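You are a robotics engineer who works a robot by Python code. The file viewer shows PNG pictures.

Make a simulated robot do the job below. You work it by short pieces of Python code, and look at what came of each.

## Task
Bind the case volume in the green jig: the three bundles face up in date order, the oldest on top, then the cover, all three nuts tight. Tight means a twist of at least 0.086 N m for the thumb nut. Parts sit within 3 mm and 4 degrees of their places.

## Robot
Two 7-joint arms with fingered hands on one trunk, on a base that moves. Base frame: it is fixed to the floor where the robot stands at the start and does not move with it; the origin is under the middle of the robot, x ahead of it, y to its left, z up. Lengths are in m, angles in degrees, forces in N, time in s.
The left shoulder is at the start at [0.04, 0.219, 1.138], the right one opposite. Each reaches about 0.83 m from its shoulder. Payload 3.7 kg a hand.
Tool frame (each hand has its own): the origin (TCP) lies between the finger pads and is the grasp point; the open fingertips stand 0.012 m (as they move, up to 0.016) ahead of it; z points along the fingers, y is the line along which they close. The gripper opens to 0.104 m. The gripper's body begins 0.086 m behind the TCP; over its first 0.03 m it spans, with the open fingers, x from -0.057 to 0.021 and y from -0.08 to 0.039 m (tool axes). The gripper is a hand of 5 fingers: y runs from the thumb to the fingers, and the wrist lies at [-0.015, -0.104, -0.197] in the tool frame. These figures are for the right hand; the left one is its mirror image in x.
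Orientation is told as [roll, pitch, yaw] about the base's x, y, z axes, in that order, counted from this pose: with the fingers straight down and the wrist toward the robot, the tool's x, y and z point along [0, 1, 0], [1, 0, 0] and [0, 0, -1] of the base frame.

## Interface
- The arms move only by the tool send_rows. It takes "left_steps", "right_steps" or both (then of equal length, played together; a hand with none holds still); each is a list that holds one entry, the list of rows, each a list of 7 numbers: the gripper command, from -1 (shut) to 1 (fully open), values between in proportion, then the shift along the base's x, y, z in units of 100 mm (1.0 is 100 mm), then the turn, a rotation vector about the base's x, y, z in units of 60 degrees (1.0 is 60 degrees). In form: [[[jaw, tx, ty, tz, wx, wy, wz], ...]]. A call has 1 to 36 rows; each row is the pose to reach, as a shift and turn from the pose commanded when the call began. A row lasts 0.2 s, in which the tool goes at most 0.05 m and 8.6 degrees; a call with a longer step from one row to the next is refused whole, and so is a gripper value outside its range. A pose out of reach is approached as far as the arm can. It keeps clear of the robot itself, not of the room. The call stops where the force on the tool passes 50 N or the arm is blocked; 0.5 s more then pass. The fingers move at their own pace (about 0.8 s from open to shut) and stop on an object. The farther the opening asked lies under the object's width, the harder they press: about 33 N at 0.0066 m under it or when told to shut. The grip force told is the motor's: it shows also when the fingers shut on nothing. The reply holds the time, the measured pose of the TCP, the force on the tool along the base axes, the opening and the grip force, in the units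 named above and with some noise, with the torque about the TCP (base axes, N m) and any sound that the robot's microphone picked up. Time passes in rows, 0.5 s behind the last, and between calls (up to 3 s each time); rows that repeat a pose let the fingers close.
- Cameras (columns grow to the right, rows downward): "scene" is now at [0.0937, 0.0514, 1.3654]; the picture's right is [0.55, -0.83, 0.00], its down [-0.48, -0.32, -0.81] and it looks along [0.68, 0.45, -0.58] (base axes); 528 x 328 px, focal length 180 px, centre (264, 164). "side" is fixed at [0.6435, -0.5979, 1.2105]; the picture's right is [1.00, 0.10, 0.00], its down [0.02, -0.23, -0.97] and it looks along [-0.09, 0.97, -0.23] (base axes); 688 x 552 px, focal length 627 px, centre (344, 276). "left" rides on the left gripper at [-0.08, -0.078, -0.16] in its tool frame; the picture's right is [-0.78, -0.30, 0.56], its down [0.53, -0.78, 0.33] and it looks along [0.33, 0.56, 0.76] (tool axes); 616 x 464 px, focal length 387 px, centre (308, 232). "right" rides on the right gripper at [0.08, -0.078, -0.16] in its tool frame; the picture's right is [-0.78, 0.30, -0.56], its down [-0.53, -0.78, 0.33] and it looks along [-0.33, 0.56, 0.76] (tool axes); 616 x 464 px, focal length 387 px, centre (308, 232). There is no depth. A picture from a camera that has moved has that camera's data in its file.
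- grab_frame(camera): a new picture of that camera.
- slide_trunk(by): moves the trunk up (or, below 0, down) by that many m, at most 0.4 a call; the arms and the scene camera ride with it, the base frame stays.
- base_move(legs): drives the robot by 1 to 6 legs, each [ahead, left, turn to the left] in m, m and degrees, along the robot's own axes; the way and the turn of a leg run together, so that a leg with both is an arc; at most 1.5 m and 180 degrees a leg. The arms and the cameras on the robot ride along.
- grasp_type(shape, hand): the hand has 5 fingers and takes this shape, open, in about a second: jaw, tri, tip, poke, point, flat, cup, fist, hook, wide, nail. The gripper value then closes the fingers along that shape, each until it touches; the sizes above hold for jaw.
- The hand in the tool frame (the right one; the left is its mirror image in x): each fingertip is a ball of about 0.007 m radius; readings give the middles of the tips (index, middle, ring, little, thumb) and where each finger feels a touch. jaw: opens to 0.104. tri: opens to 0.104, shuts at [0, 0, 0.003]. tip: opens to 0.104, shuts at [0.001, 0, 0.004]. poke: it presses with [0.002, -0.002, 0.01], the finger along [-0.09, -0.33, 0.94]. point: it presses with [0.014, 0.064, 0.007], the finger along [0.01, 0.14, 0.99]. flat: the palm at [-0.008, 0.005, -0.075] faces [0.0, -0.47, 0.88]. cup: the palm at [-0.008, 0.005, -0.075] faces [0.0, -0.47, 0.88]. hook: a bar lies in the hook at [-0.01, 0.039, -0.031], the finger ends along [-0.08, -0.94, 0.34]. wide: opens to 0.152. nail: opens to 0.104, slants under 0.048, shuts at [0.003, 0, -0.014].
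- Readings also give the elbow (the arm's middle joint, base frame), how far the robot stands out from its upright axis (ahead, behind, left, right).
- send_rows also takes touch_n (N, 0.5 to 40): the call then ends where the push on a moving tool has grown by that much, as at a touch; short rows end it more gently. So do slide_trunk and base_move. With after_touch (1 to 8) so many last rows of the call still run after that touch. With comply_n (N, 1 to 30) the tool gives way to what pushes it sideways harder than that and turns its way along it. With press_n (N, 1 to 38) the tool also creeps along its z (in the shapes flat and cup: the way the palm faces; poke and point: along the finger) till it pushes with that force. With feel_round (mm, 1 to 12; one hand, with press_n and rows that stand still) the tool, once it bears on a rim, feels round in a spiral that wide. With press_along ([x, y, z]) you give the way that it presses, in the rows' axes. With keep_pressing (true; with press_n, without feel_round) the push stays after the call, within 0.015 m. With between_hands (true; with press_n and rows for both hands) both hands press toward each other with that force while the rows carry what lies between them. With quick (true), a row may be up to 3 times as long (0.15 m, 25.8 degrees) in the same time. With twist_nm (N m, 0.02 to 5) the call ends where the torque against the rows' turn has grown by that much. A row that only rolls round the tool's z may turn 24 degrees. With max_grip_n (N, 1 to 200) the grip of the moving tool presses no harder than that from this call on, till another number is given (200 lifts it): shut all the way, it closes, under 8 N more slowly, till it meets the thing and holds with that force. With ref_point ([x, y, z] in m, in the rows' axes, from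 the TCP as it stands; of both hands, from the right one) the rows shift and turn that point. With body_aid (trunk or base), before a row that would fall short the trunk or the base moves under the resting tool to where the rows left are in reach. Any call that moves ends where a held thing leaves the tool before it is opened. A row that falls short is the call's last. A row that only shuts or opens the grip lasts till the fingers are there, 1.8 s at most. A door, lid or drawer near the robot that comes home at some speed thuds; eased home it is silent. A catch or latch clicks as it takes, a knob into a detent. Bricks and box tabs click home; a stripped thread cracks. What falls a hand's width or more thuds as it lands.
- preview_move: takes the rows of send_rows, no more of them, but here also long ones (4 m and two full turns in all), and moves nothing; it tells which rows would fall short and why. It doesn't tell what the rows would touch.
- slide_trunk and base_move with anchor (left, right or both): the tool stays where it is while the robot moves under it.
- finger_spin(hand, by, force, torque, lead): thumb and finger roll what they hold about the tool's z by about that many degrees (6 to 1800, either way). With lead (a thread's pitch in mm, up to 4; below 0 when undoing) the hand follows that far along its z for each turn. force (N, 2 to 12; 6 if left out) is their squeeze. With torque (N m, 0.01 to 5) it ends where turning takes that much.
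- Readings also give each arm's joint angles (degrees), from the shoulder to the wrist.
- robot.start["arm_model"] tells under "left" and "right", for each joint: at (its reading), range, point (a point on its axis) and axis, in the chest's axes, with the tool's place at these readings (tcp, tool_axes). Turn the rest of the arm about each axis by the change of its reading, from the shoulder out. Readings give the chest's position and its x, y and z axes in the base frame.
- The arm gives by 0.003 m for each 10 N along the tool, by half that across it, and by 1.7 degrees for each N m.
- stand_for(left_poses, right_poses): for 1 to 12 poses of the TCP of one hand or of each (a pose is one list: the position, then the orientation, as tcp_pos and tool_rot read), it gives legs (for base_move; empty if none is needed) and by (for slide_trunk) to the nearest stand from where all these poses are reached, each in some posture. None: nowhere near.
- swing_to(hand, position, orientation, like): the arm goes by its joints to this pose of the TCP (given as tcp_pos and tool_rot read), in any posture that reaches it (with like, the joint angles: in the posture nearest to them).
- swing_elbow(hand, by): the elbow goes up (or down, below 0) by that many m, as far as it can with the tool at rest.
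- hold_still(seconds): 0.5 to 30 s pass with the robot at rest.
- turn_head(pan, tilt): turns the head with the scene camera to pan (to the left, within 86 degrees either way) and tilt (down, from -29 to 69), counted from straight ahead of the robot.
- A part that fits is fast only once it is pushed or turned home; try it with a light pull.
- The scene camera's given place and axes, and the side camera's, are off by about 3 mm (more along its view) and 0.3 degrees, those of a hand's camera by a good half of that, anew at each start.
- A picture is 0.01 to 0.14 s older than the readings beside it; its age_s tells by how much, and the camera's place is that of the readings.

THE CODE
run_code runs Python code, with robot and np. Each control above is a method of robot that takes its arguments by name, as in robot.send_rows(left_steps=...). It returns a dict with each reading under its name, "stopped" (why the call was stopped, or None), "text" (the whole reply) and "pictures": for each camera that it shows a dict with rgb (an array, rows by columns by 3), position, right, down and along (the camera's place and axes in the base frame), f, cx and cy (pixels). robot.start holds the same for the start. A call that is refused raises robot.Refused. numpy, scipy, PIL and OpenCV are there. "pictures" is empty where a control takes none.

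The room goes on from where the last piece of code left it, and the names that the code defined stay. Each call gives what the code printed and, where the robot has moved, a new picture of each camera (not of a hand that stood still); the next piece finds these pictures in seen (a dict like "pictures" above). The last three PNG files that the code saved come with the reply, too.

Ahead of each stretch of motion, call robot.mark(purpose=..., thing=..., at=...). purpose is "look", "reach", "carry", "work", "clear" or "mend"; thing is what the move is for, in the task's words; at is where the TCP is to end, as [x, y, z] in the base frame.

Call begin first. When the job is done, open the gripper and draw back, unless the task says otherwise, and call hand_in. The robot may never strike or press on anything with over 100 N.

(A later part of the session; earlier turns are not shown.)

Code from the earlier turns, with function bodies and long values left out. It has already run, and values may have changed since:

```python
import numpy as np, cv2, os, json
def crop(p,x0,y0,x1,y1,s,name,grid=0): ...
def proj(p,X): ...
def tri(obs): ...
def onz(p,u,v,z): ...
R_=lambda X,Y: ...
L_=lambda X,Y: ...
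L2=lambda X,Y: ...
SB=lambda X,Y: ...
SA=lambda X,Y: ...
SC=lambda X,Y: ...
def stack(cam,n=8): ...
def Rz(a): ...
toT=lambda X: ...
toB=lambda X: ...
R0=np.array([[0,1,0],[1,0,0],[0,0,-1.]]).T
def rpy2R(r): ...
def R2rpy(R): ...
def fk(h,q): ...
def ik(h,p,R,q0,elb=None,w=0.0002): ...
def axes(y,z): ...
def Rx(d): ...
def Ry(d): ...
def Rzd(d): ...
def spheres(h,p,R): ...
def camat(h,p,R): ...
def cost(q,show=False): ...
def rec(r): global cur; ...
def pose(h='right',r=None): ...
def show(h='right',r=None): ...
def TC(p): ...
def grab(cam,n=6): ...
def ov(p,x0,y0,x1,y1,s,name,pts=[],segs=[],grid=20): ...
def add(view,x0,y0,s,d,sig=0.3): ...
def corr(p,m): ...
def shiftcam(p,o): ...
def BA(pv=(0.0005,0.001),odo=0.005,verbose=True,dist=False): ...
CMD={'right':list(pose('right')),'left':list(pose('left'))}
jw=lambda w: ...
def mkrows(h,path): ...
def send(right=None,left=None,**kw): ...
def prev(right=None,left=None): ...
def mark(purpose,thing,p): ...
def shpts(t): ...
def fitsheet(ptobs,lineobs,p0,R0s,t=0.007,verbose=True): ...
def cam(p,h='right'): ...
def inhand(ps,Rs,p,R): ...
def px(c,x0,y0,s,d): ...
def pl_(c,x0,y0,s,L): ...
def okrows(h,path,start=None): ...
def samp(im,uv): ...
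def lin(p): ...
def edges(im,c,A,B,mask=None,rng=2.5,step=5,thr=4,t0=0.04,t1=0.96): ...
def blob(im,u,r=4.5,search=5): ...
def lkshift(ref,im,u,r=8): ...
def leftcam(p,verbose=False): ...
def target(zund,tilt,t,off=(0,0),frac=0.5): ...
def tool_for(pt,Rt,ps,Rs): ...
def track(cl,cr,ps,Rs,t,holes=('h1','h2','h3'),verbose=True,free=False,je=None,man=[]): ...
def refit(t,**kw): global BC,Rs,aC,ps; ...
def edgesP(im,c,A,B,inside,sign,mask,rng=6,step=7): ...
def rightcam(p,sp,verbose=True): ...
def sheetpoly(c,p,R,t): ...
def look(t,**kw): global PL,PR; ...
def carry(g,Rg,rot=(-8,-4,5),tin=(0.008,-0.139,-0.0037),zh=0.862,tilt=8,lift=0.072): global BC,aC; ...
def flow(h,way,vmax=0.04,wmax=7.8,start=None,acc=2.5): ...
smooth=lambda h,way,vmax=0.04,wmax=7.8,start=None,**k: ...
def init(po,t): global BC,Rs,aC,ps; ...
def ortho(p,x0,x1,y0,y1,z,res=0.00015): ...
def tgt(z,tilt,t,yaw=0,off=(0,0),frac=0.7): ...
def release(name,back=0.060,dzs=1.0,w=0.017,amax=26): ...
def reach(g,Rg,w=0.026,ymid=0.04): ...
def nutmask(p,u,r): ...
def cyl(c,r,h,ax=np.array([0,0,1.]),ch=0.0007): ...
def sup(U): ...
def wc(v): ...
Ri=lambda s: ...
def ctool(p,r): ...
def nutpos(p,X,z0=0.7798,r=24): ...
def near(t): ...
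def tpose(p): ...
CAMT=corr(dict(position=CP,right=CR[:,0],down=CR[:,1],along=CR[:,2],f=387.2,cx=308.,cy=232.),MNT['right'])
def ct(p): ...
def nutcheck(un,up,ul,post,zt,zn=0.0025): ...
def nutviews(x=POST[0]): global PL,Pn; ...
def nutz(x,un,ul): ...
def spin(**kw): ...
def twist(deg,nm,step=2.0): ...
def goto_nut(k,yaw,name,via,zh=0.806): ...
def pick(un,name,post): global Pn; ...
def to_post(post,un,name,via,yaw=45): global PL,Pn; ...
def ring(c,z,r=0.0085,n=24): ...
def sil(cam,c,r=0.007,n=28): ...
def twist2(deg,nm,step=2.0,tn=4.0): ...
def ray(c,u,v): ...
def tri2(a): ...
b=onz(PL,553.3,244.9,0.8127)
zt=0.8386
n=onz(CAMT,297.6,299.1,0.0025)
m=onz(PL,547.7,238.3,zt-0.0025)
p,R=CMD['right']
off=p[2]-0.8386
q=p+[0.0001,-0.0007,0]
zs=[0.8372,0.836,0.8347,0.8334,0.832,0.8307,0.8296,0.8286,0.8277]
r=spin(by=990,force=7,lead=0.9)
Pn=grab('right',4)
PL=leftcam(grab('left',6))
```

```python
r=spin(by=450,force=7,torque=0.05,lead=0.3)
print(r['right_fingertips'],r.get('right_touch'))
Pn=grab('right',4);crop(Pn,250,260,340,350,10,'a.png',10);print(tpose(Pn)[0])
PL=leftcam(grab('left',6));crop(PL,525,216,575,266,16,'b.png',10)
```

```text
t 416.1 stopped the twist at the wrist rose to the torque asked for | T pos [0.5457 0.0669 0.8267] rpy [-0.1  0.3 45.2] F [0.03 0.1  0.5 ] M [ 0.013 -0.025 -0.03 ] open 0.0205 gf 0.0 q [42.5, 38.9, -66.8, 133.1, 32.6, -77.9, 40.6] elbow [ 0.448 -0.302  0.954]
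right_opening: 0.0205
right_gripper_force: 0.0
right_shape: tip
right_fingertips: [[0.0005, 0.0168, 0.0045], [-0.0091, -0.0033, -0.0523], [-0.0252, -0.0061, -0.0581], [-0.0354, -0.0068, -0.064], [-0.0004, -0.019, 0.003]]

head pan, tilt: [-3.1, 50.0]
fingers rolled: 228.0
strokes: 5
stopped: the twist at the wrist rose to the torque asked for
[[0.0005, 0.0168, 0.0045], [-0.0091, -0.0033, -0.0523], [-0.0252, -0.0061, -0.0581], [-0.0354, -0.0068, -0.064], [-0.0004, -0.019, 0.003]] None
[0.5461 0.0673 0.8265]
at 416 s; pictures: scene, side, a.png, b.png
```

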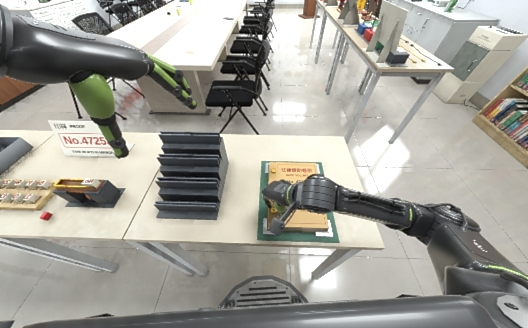

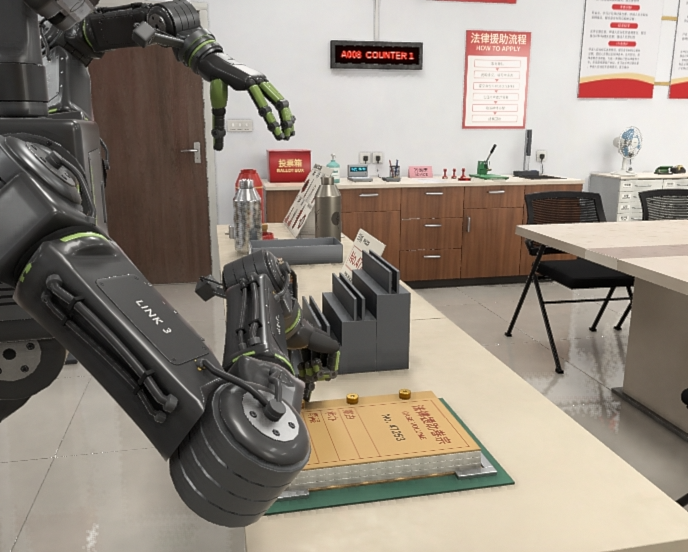

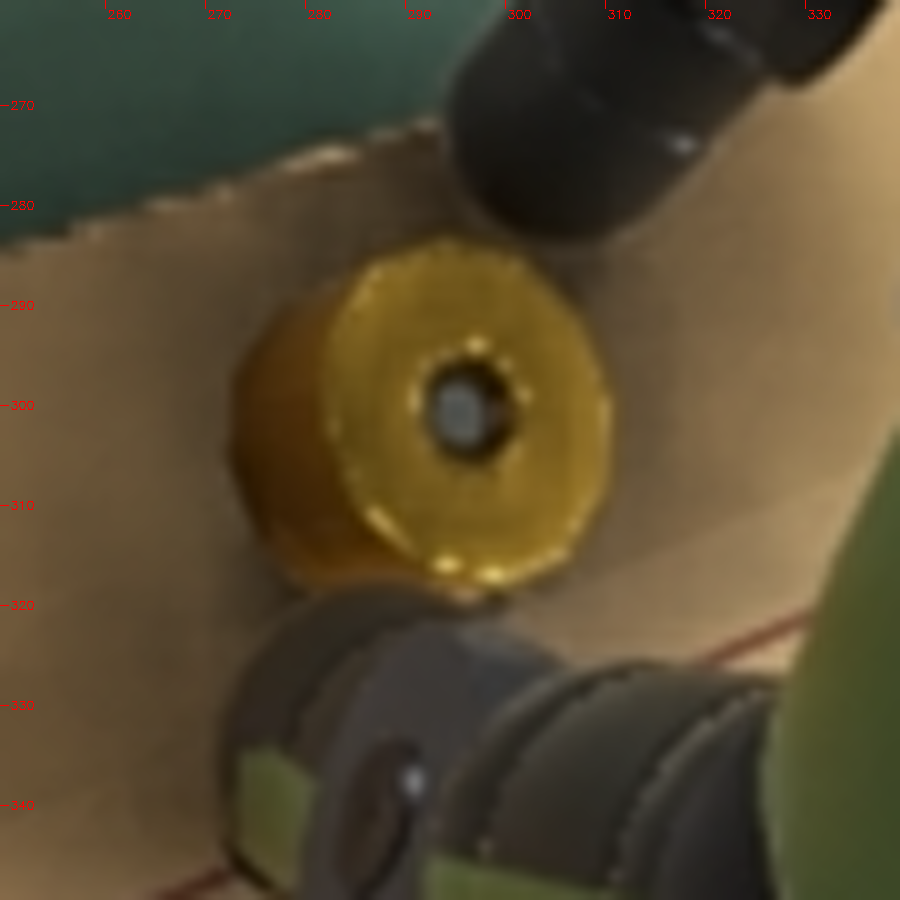

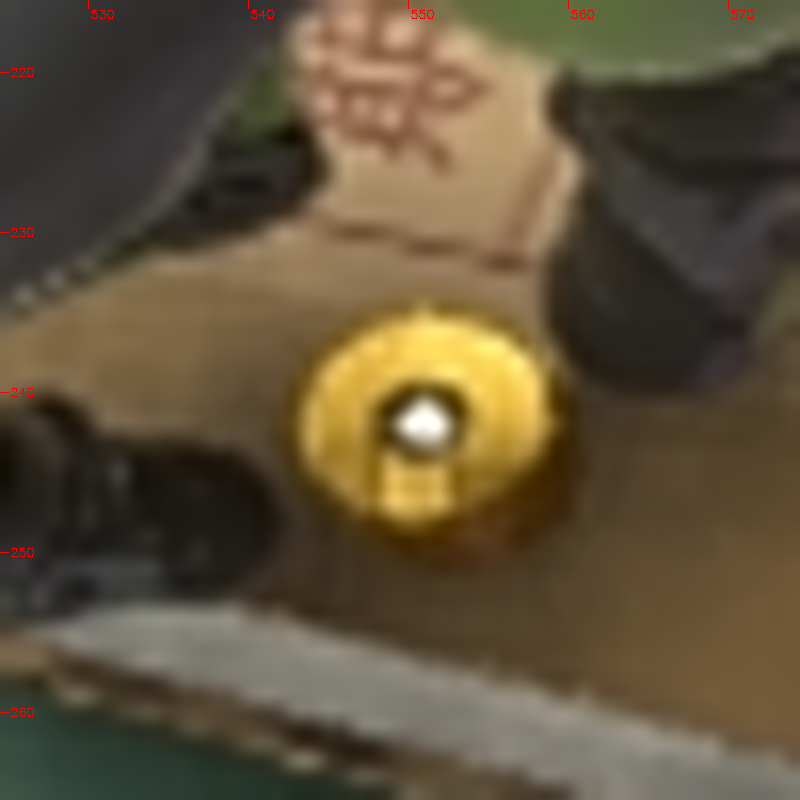

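```python
n=onz(CAMT,296.3,300.5,0.0035);print(n)
p,R=CMD['right'];q=p+R@np.array([n[0]-0.002,(n[1]+0.0011)*0.5,0])-[0,0,0.0004]
mark('work','third thumb nut: tighten it',q)
r=send([(-1,q,R)]*3,max_grip_n=7);print(r['right_fingertips'][0],r['right_fingertips'][4],r.get('right_touch'))
f=r['right_fingertips']
if f[0][1]-f[4][1]>0.023 and r['right_gripper_force']>5:
    r=send([(-1,q,R)]*2,max_grip_n=14);print(r['right_fingertips'][0],r['right_fingertips'][4],r.get('right_touch'))
    f=r['right_fingertips']
    if f[0][1]-f[4][1]>0.023:
        r=twist2(34,0.135)
        T=[r['right_torque'][2]]
        for i in range(3):
            r=rec(robot.hold_still(seconds=0.5));print(toT(r['right_force']).round(2),r['right_torque'],r['right_fingertips'][0],r['right_fingertips'][4],r['text'][r['text'].find('head pan'):][28:]);T.append(r['right_torque'][2])
        print(np.mean(T))
Pn=grab('right',4);crop(Pn,250,260,340,350,10,'a.png',10);print(tpose(Pn)[0])
PL=leftcam(grab('left',6));crop(PL,525,216,575,266,16,'b.png',10)
```

```text
[ 0.0021 -0.0016  0.0035]
t 417.6 stopped None | T pos [0.5454 0.0652 0.8262] rpy [-0.1  0.3 45.1] F [ 0.81 -0.77  0.3 ] M [-0.006 -0.019  0.05 ] open 0.0085 gf 2.9 q [42.4, 39.1, -66.7, 133.0, 32.6, -77.7, 40.5] elbow [ 0.449 -0.301  0.954]
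[0.0015, 0.01, 0.0033] [0.0001, -0.0128, 0.0035] [[0.002, 0.0078, 0.0046], None, None, None, [0.0008, -0.0099, 0.0032]]
[0.5447 0.0662 0.8276]
at 418 s; pictures: scene, right, side, a.png, b.png
```

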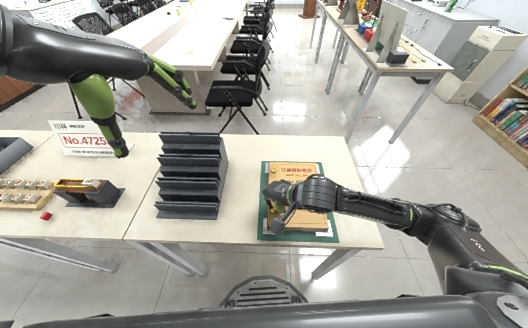

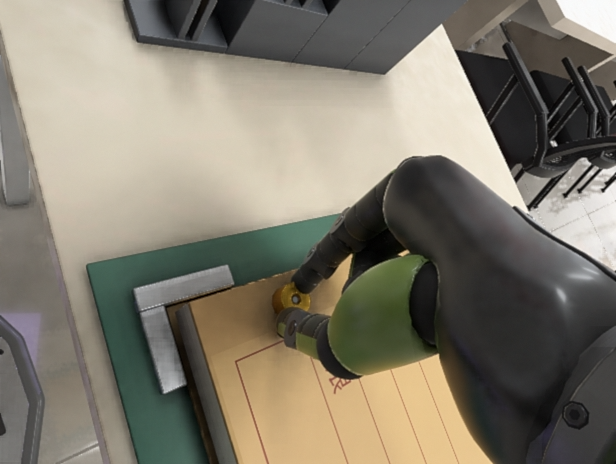

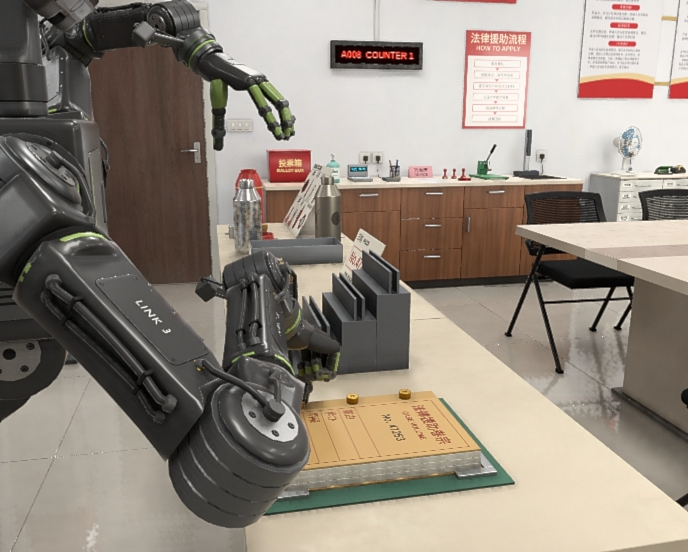

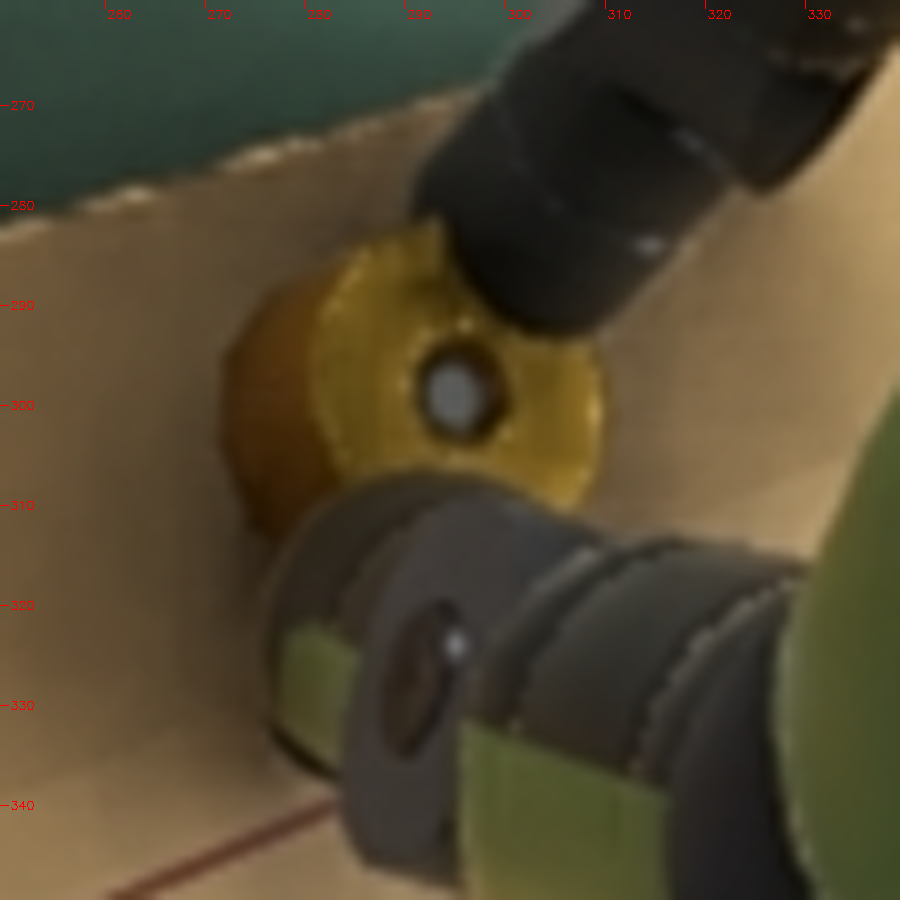

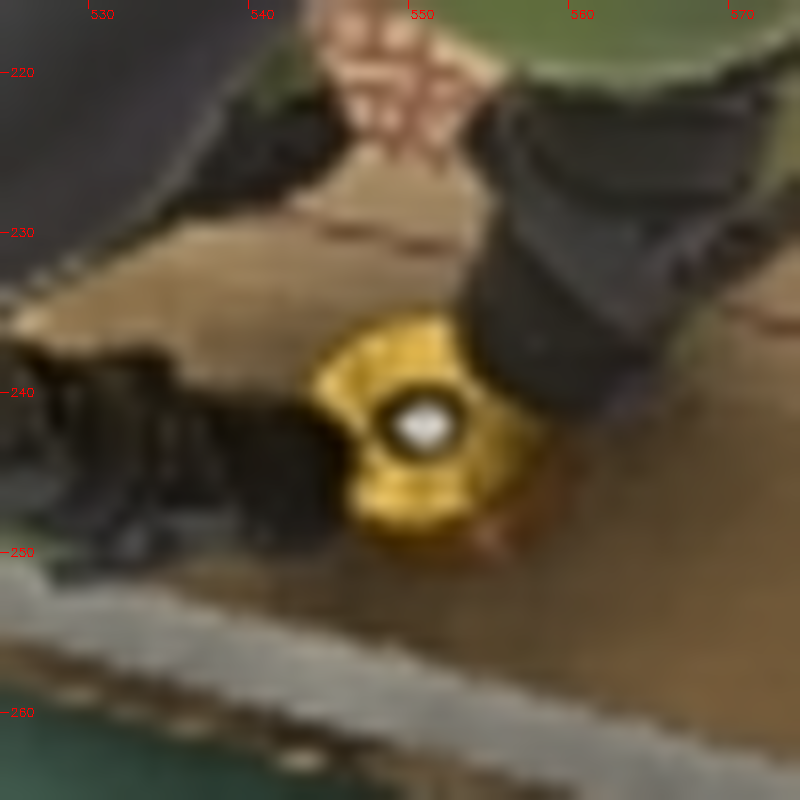

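```python
for i in range(2):
    r=rec(robot.hold_still(seconds=0.5));show();print(r['right_fingertips'][0],r['right_fingertips'][4],r.get('right_touch'))
Pn=grab('right',4);crop(Pn,250,260,340,350,10,'a.png',10);print(tpose(Pn)[0])
```

```text
t 418.1 stopped None | T pos [0.5453 0.0652 0.8262] rpy [-0.1  0.3 45.1] F [ 0.31 -1.04  0.7 ] M [-0.003 -0.01  -0.02 ] open 0.0084 gf 3.3 q [42.4, 39.1, -66.7, 133.0, 32.6, -77.7, 40.5] elbow [ 0.449 -0.301  0.954]
[0.0015, 0.01, 0.0033] [0.0001, -0.0128, 0.0035] [[0.0018, 0.0084, 0.0038], None, None, None, [0.0005, -0.0099, 0.0027]]
t 418.6 stopped None | T pos [0.5453 0.0653 0.8262] rpy [-0.1  0.3 45.1] F [-0.6  -0.23 -0.7 ] M [ 0.009  0.029 -0.01 ] open 0.0084 gf 2.7 q [42.4, 39.1, -66.7, 133.0, 32.6, -77.7, 40.5] elbow [ 0.449 -0.301  0.954]
[0.0015, 0.01, 0.0033] [0.0001, -0.0128, 0.0035] [[0.0021, 0.0077, 0.0041], None, None, None, [0.0009, -0.0097, 0.0028]]
[0.5446 0.0663 0.8276]
at 419 s; pictures: scene, side, a.png
```

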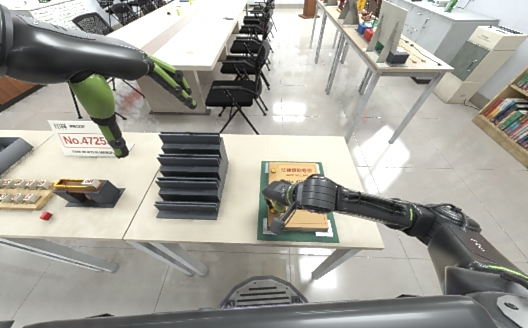

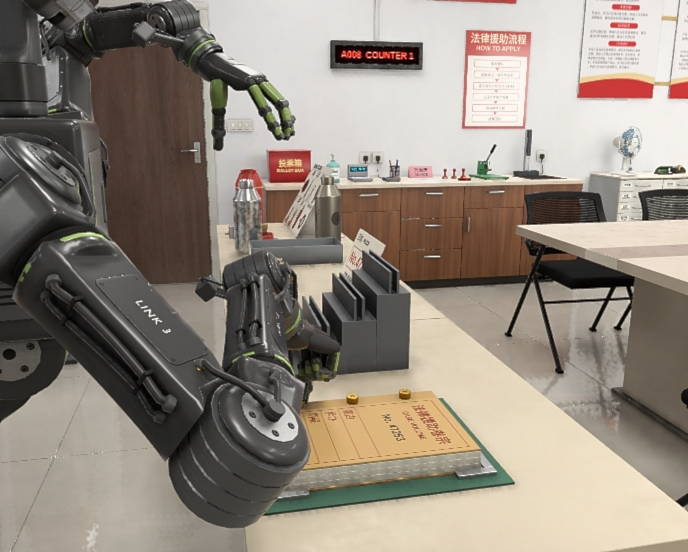

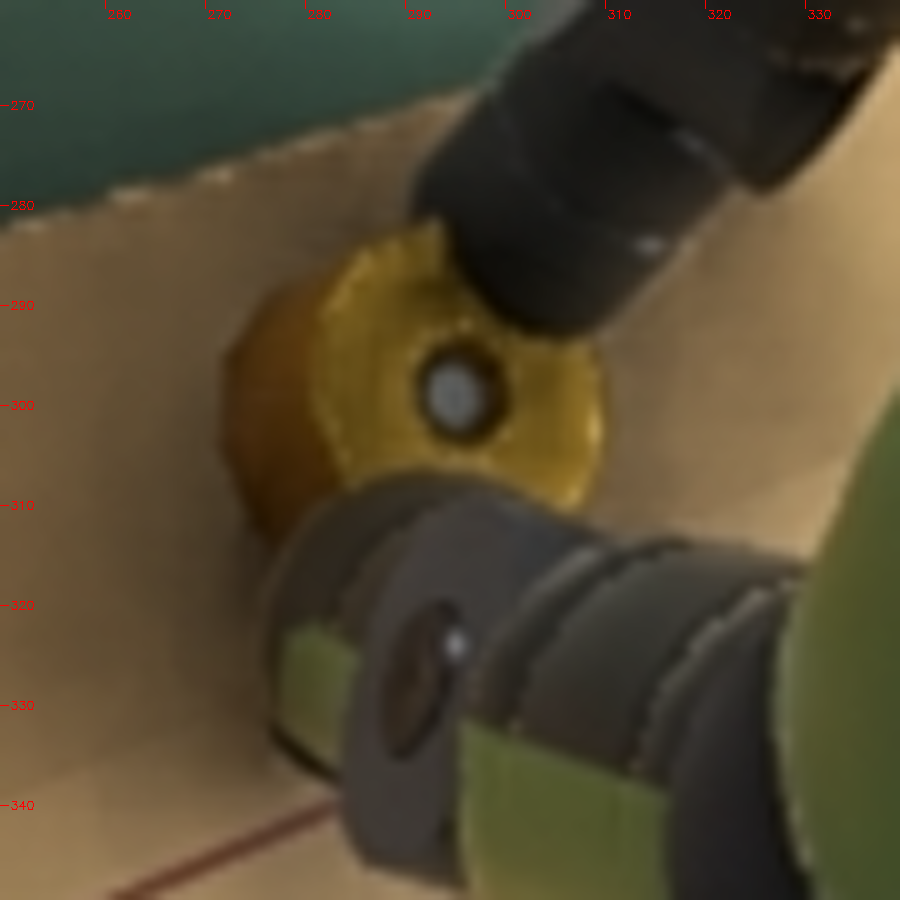

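```python
n=onz(CAMT,295.6,298.7,0.0035);print(n)
p,R=CMD['right'];q=p+R@np.array([(n[0]-0.002)*0.7,(n[1]+0.0011)*0.5,0])
mark('mend','third thumb nut: grip it anew',q)
r=send([(jw(0.027),p,R),(jw(0.027),q,R)]);print(r['right_fingertips'][0],r['right_fingertips'][4],r.get('right_touch'))
r=send([(jw(0.025),q,R),(jw(0.021),q,R),(-1,q,R),(-1,q,R),(-1,q,R)],max_grip_n=7);print(r['right_fingertips'][0],r['right_fingertips'][4],r.get('right_touch'))
Pn=grab('right',4);crop(Pn,250,260,340,350,10,'a.png',10);print(tpose(Pn)[0])
```

```text
[ 0.0028 -0.0009  0.0035]
t 420.1 stopped None | T pos [0.5448 0.0678 0.8258] rpy [-0.1  0.3 45.1] F [ 0.14 -0.57  2.  ] M [-0.051  0.037  0.03 ] open 0.027 gf 0.1 q [42.3, 38.9, -66.8, 133.1, 32.4, -77.8, 40.6] elbow [ 0.447 -0.298  0.955]
[0.0004, 0.0206, 0.0038] [-0.0001, -0.0211, 0.0038] None
t 422.0 stopped None | T pos [0.5446 0.0673 0.8257] rpy [-0.1  0.3 45.1] F [-0.86 -1.09 -0.2 ] M [ 0.013 -0.025  0.   ] open 0.0132 gf 3.6 q [42.3, 39.0, -66.9, 133.1, 32.3, -77.8, 40.6] elbow [ 0.449 -0.3    0.954]
[0.0006, 0.0115, 0.0023] [0.0003, -0.0126, 0.0022] [[0.003, 0.0079, 0.003], None, None, None, [-0.0002, -0.0091, 0.0019]]
[0.5436 0.0667 0.8266]
at 422 s; pictures: scene, right, side, a.png
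```

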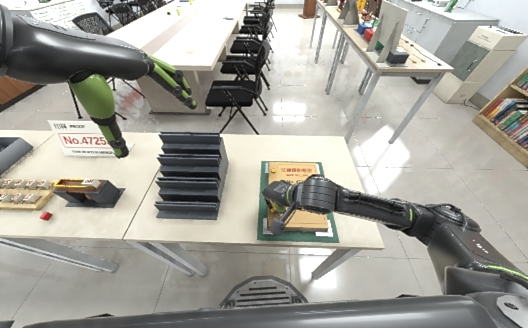

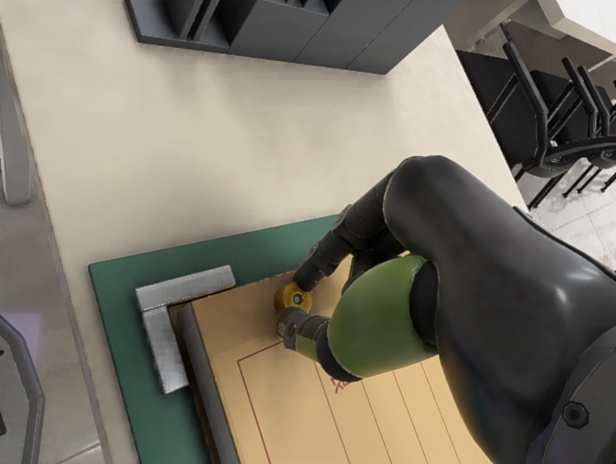

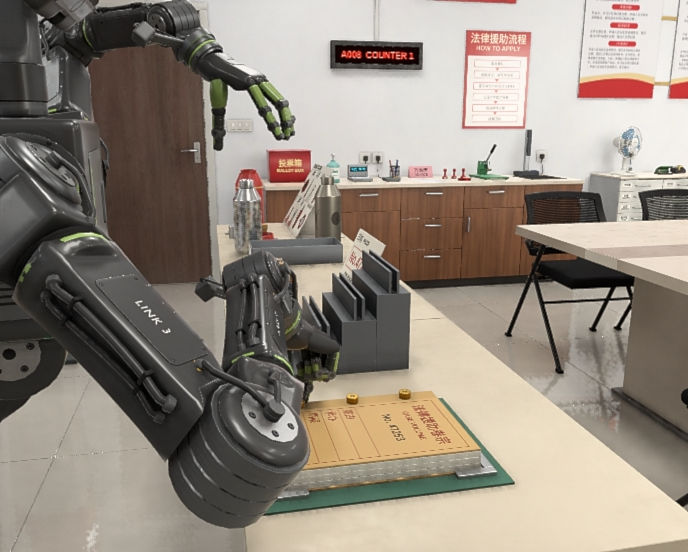

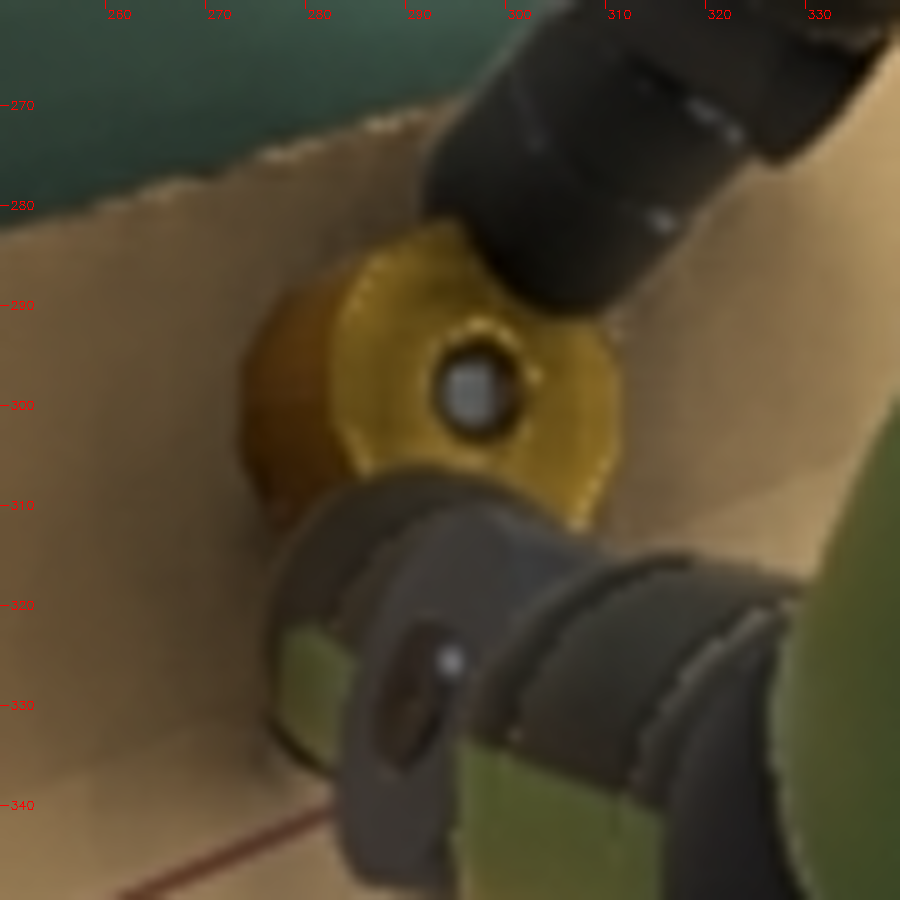

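```python
p,R=CMD['right']
mark('work','third thumb nut: tighten it',p)
r=send([(-1,p,R)]*2,max_grip_n=14);print(r['right_fingertips'][0],r['right_fingertips'][4],r.get('right_touch'));print(r['text'][r['text'].find('head pan'):])
Pn=grab('right',4);crop(Pn,250,260,340,350,10,'a.png',10);print(tpose(Pn)[0])
```

```text
t 422.9 stopped None | T pos [0.5437 0.0665 0.8263] rpy [-0.1  0.3 45.1] F [-1.63 -0.85  0.1 ] M [ 0.016 -0.015 -0.02 ] open 0.0122 gf 7.4 q [42.3, 39.0, -66.8, 133.1, 32.4, -77.8, 40.6] elbow [ 0.449 -0.3    0.954]
[0.0015, 0.011, 0.0031] [0.0004, -0.0127, 0.0021] [[0.0027, 0.0078, 0.0028], None, None, None, [0.0001, -0.0095, 0.0013]]
head pan, tilt: [-3.1, 50.0]
[0.5435 0.0666 0.8263]
at 423 s; pictures: scene, side, a.png
```

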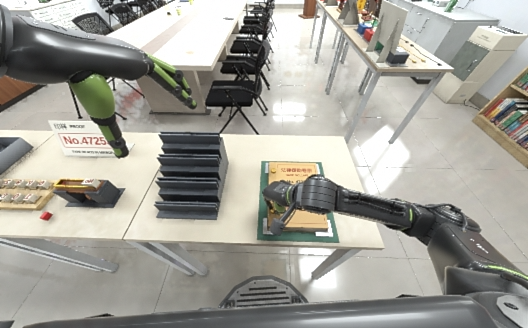

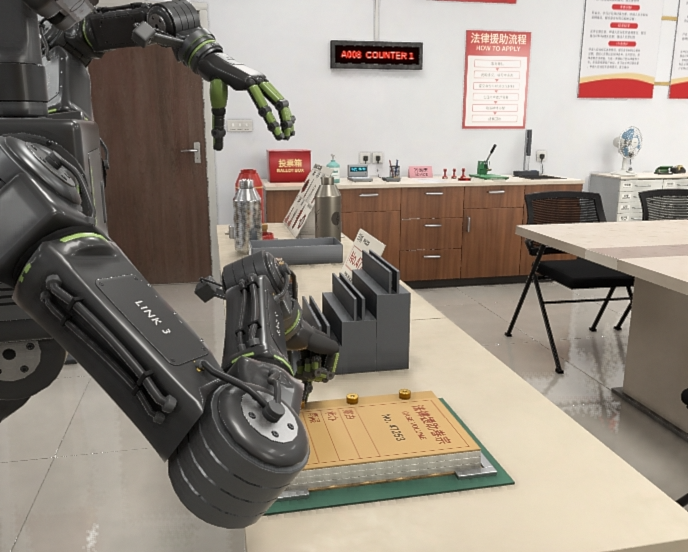

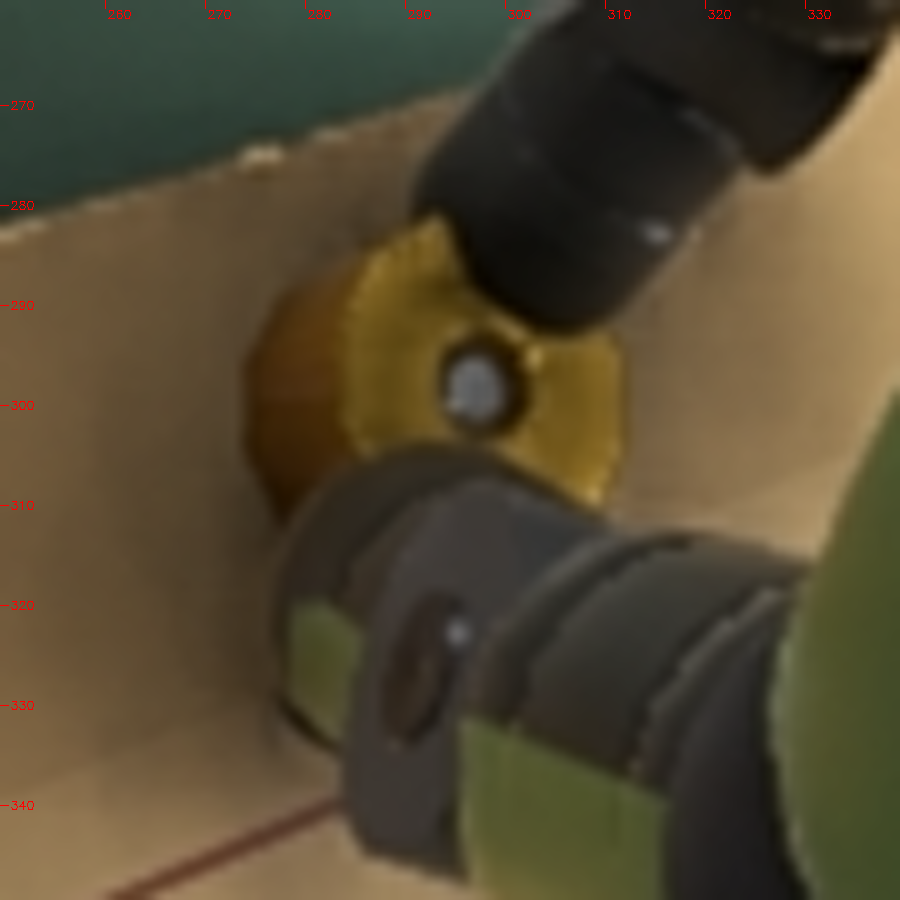

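```python
r=twist2(26,0.135,tn=3.5)
T=[r['right_torque'][2]]
for i in range(2):
    r=rec(robot.hold_still(seconds=0.5));print(toT(r['right_force']).round(2),r['right_torque'],r['right_gripper_force'],r['right_fingertips'][0],r['right_fingertips'][4],r['text'][r['text'].find('head pan'):][28:]);T.append(r['right_torque'][2])
print(np.mean(T))
Pn=grab('right',4);crop(Pn,250,260,340,350,10,'a.png',10);print(tpose(Pn)[0])
PL=leftcam(grab('left',6));crop(PL,525,216,575,266,16,'b.png',10)
```

```text
t 425.7 stopped stopped in row 12 (right hand): the force on the tool changed by as much as was asked; the commanded pose now lies on the row's line, as far along as the tool got | T pos [0.5444 0.0672 0.8314] rpy [ 0.1 -0.4 25.1] F [-0.45 -2.79 10.9 ] M [ 0.015  0.016 -0.02 ] open 0.0101 gf 13.7 q [38.8, 32.1, -66.2, 135.3, 19.3, -94.1, 58.1] elbow [ 0.445 -0.268  0.929]
[0.0003, 0.0068, 0.0019] [0.0004, -0.0071, 0.0006] [[-0.0005, 0.0076, 0.0089], None, None, None, [-0.002, -0.0085, 0.0091]] 
stopped in row 12 (right hand): the force on the tool changed by as much as was asked; the commanded pose now lies on the row's line, as far along as the tool got
[-0.54 -1.4  11.2 ] [-0.02, 0.02, -0.01] 14.2 [0.0003, 0.0068, 0.0019] [0.0004, -0.0071, 0.0006] 
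[-1.5  -2.47  9.8 ] [-0.03, -0.02, -0.02] 13.9 [0.0003, 0.0068, 0.0019] [0.0004, -0.0071, 0.0006] 
-0.016666666666666666
[0.5459 0.0672 0.8332]
at 427 s; pictures: scene, right, side, a.png, b.png
```

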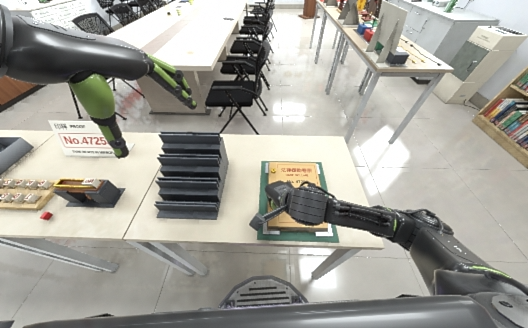

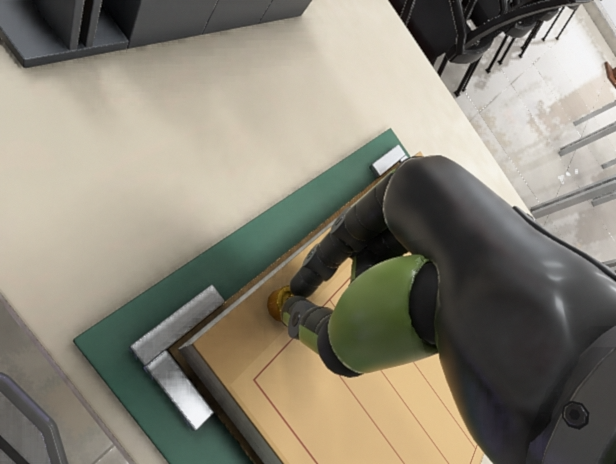

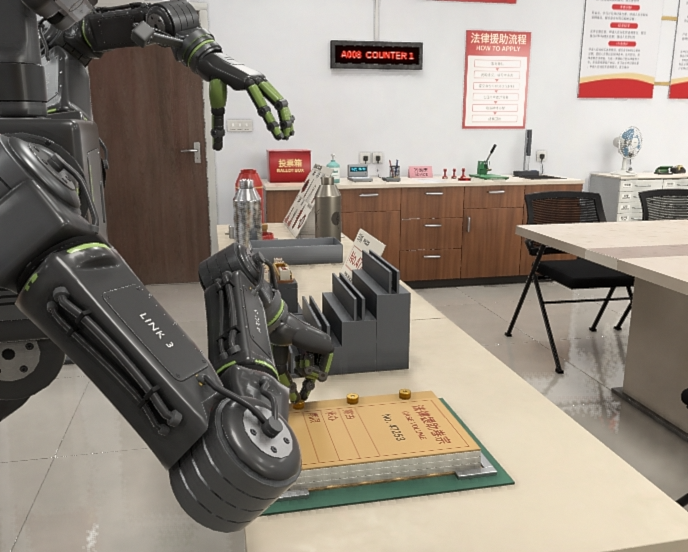

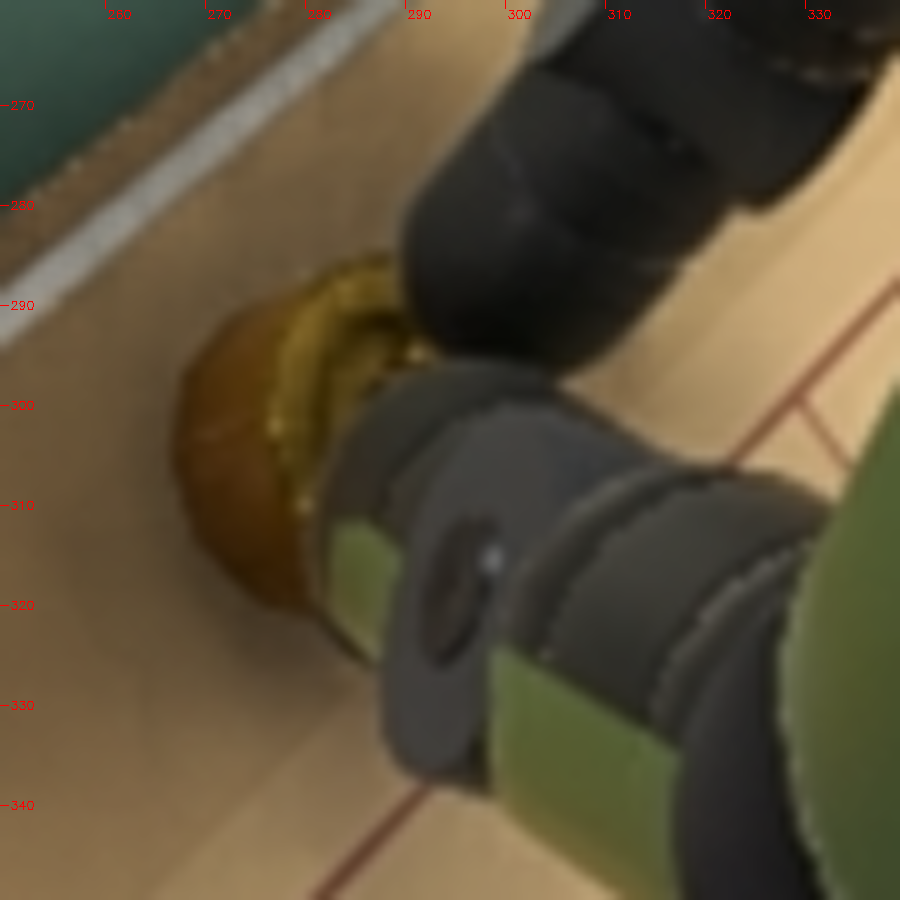

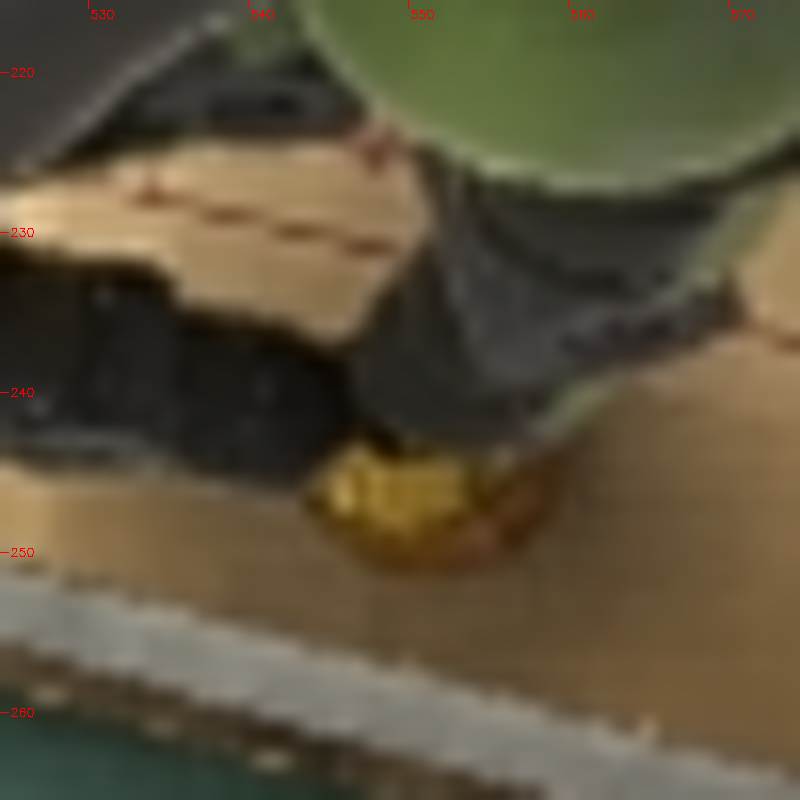

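```python
print(p,q)
R=CMD['right'][1];CMD['right'][0]=p.copy();W=jw(0.031)
mark('mend','third thumb nut: let go after the tips slipped',p+[0,0,0.016])
pa=[(jw(0.02),p+[0,0,0.006],R),(W,p+[0,0,0.012],R),(W,p+[0,0,0.015],Rzd(32)@R0),(W,p+[0,0,0.016],Rzd(39)@R0),(W,p+[0,0,0.015],Rzd(45)@R0)]
r=send(pa);print(r['right_fingertips'][0],r['right_fingertips'][4],r.get('right_touch'))
Pn=grab('right',8);crop(Pn,255,275,315,335,15,'a.png',10);print(tpose(Pn)[0])
PL=leftcam(grab('left',8));crop(PL,535,228,567,260,25,'b.png',10)
```

```text
[0.5451 0.0672 0.8263] [0.5451 0.0672 0.8263]
t 428.1 stopped None | T pos [0.5441 0.0679 0.8419] rpy [ 0.1  0.3 45.3] F [ 0.67 -0.21  0.5 ] M [ 0.051 -0.037  0.01 ] open 0.0297 gf 0.1 q [42.6, 38.1, -63.8, 134.3, 34.8, -80.8, 39.7] elbow [ 0.451 -0.297  0.954]
[-0.0001, 0.0231, 0.0044] [0.0, -0.0249, 0.0033] None
[0.5444 0.0675 0.8421]
at 428 s; pictures: scene, right, side, a.png, b.png
```

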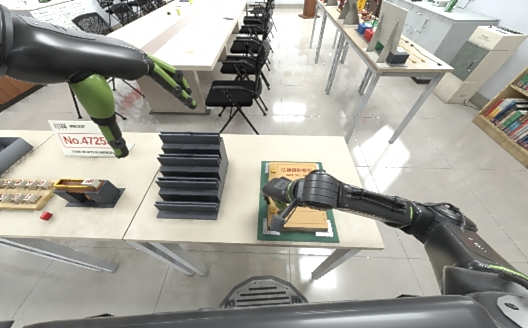

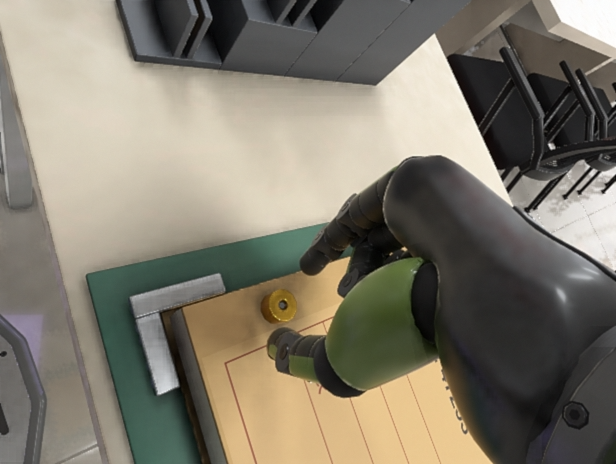

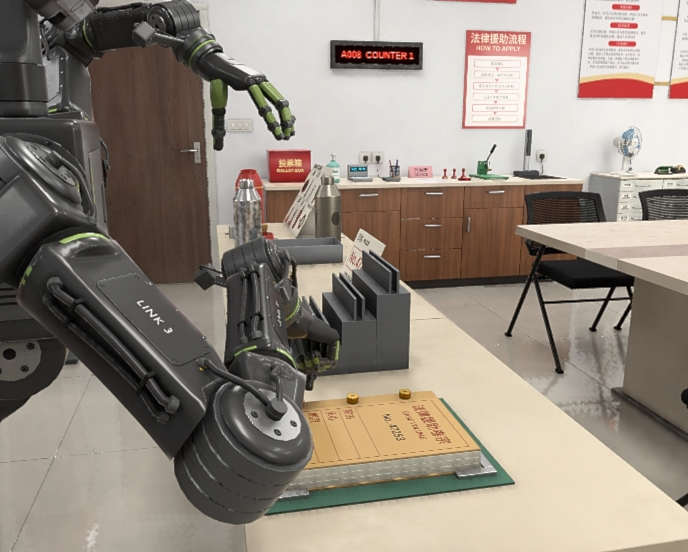

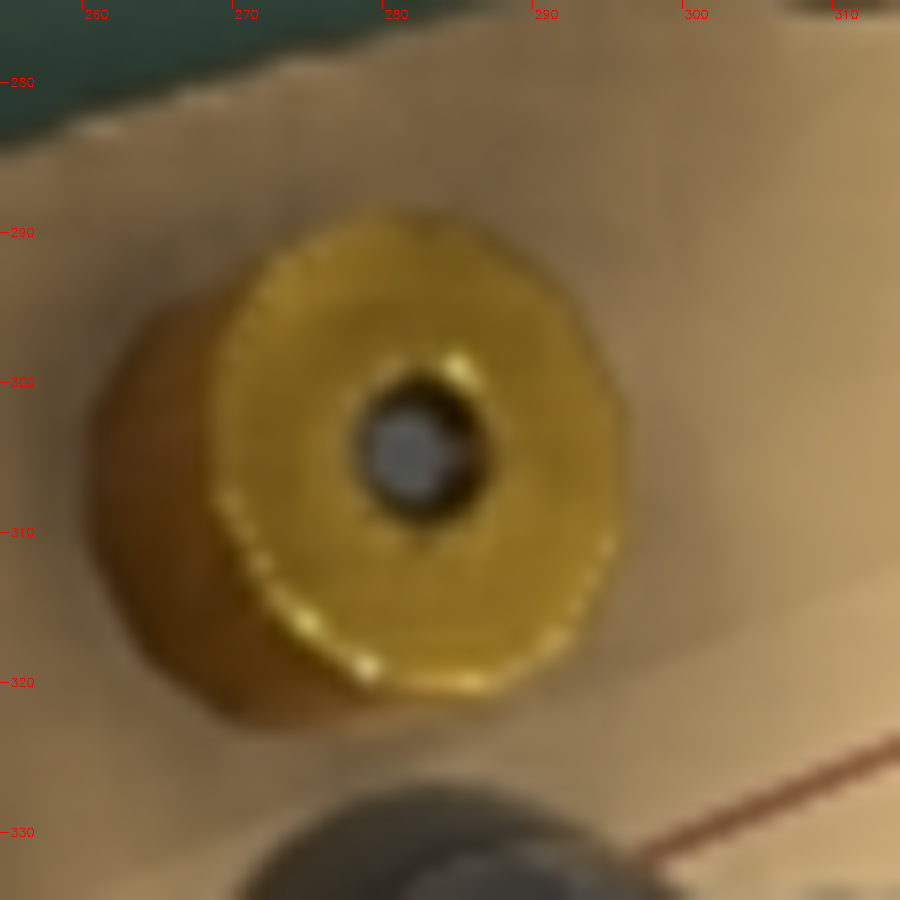

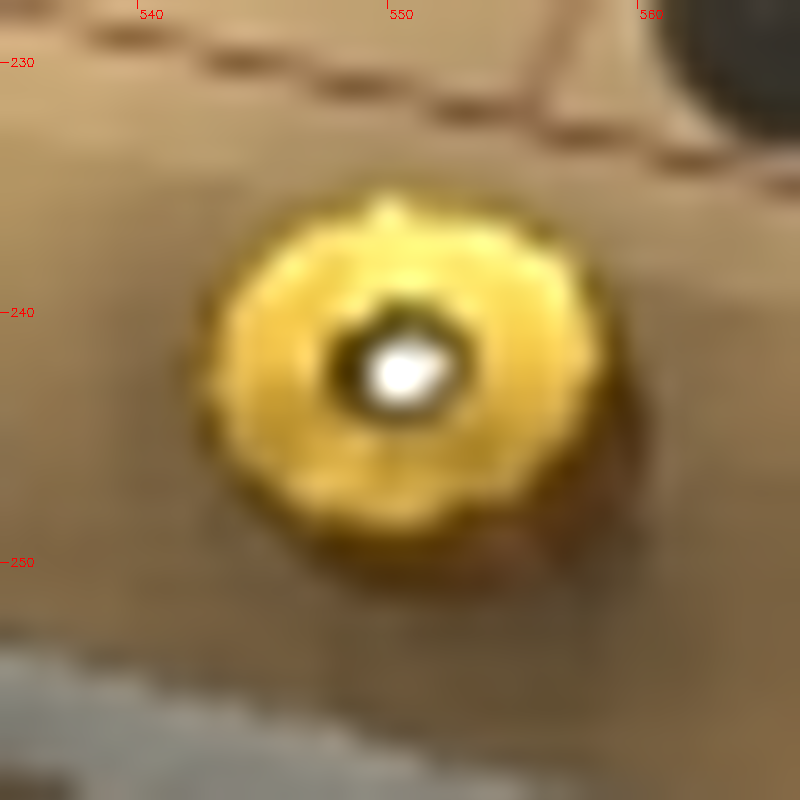

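```python
zt=0.842
n=onz(CAMT,282.7,304.5,zt-0.8235);print(n)
def vang(V,c,z):
    c=onz(CAMT,*c,z);A=[]
    for v in V:
        d=onz(CAMT,*v,z)-c;A.append(np.degrees(np.arctan2(d[0],d[1])))
    A=np.array(A);return (A%30).round(0),np.degrees(np.angle(np.mean(np.exp(1j*np.radians(A*12)))))/12
print(vang([(285.5,289),(292.5,294),(296.3,302),(296,311),(292.5,318),(286.5,321.3),(279,319.8),(272.5,314.5),(269,307),(269,298),(272.5,291.5),(278.5,288.5)],(282.7,304.6),0.0185))
print('b',vang([(294,283.5),(302,285.3),(308,292),(311,301),(309.7,309.5),(305.5,316),(298.5,319)],(296.3,300.5),0.0035))
print('far good',vang([(294,288.3),(302.5,289),(309,295),(312.5,304),(312,313),(308.5,319.5),(302,322.7)],(298.4,304.8),0.005))
print('a',vang([(295,285),(303,286.5),(310,293),(313,301),(312.5,310),(309,316.5),(303,319.5)],(298.9,302),0.0035))
# outline fit
from scipy.ndimage import map_coordinates
im=Pn['rgb'].astype(float);ch=im[...,2]/(im[...,0]+1)
c=onz(CAMT,282.7,304.6,0.0185);rs=np.linspace(0.007,0.0105,71);out=[]
for a in np.arange(-150,30,2.):
    d=np.array([np.sin(np.radians(a)),np.cos(np.radians(a)),0]);U=np.array([proj(CAMT,c+d*r_) for r_ in rs])
    v=map_coordinates(im[...,2],[U[:,1]-0.5,U[:,0]-0.5],order=3);h_=(v[:8].mean()+v[-8:].mean())/2;k=np.argmax(v>h_);out.append((a,rs[k]))
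out=np.array(out);print((out[:,1]*1000).round(2))
rr_=out[:,1]-np.polyval(np.polyfit(out[:,0],out[:,1],4),out[:,0]);z_=np.mean(rr_*np.exp(1j*np.radians(out[:,0]*12)));print(abs(z_)*2000,np.degrees(np.angle(z_))/12)
```

```text
[ 0.0017 -0.0004  0.0185]
(array([11.,  9.,  7.,  5.,  5.,  8.,  7.,  6.,  7.,  5.,  7., 10.]), np.float64(7.066964483277853))
b (array([ 1., 29., 28., 27., 27., 29., 30.]), np.float64(-1.41206883693573))
far good (array([10.,  5.,  3.,  1., 30.,  3.,  5.]), np.float64(3.7460580665872225))
a (array([7., 5., 0., 2., 1., 4., 7.]), np.float64(3.6084906578612745))
[8.15 8.2  8.2  8.2  8.2  8.3  8.4  8.5  8.55 8.55 8.5  8.5  8.55 8.6  8.55 8.45 8.35 8.3  8.4  8.55 8.8  8.5  8.3  8.4  9.45 9.35 8.35 8.4  9.3  9.3  8.5
 8.35 8.4  9.3  9.15 9.1  9.1  9.05 9.   9.05 9.05 9.05 9.05 9.05 9.1  9.15 9.25 9.3  9.35 9.3  9.15 9.1  9.1  9.1  9.   9.   9.05 9.1  9.   9.   9.1  9.1
 9.05 9.05 9.05 9.   9.   9.   9.   9.   8.95 8.9  8.85 8.9  8.9  8.9  8.85 8.8  8.75 8.7  8.75 8.8  8.8  8.75 8.65 8.6  8.55 8.55 8.6  8.65]
0.03646255704916414 -13.352427127407312
at 428 s; pictures: none, as the robot has not moved
```

```python
Rn=Rzd(37)@R0;W=jw(0.029);c=np.array([0.5452,0.0670,0.8295])
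mark('mend','third thumb nut: grip it again to tighten it',c-[0,0,0.0033])
r=send([(jw(0.031),c+[0,0,0.009],Rzd(40)@R0),(W,c+[0,0,0.004],Rn),(W,c,Rn)]);print(r['right_fingertips'][0],r['right_fingertips'][4],r.get('right_touch'))
Pn=grab('right',6);crop(Pn,250,260,340,350,10,'a.png',10);print(tpose(Pn)[0])
PL=leftcam(grab('left',6));crop(PL,525,216,575,266,16,'b.png',10)
```

```text
t 428.9 stopped None | T pos [0.545  0.0679 0.8307] rpy [ 0.1  0.2 37.4] F [ 0.19 -0.06 -0.2 ] M [0.035 0.01  0.   ] open 0.0274 gf 0.1 q [39.9, 36.1, -64.7, 134.4, 27.7, -84.8, 46.8] elbow [ 0.442 -0.289  0.94 ]
[-0.0001, 0.0216, 0.0032] [0.0002, -0.0227, 0.0036] None
[0.5451 0.0689 0.8307]
at 429 s; pictures: scene, right, side, a.png, b.png
```

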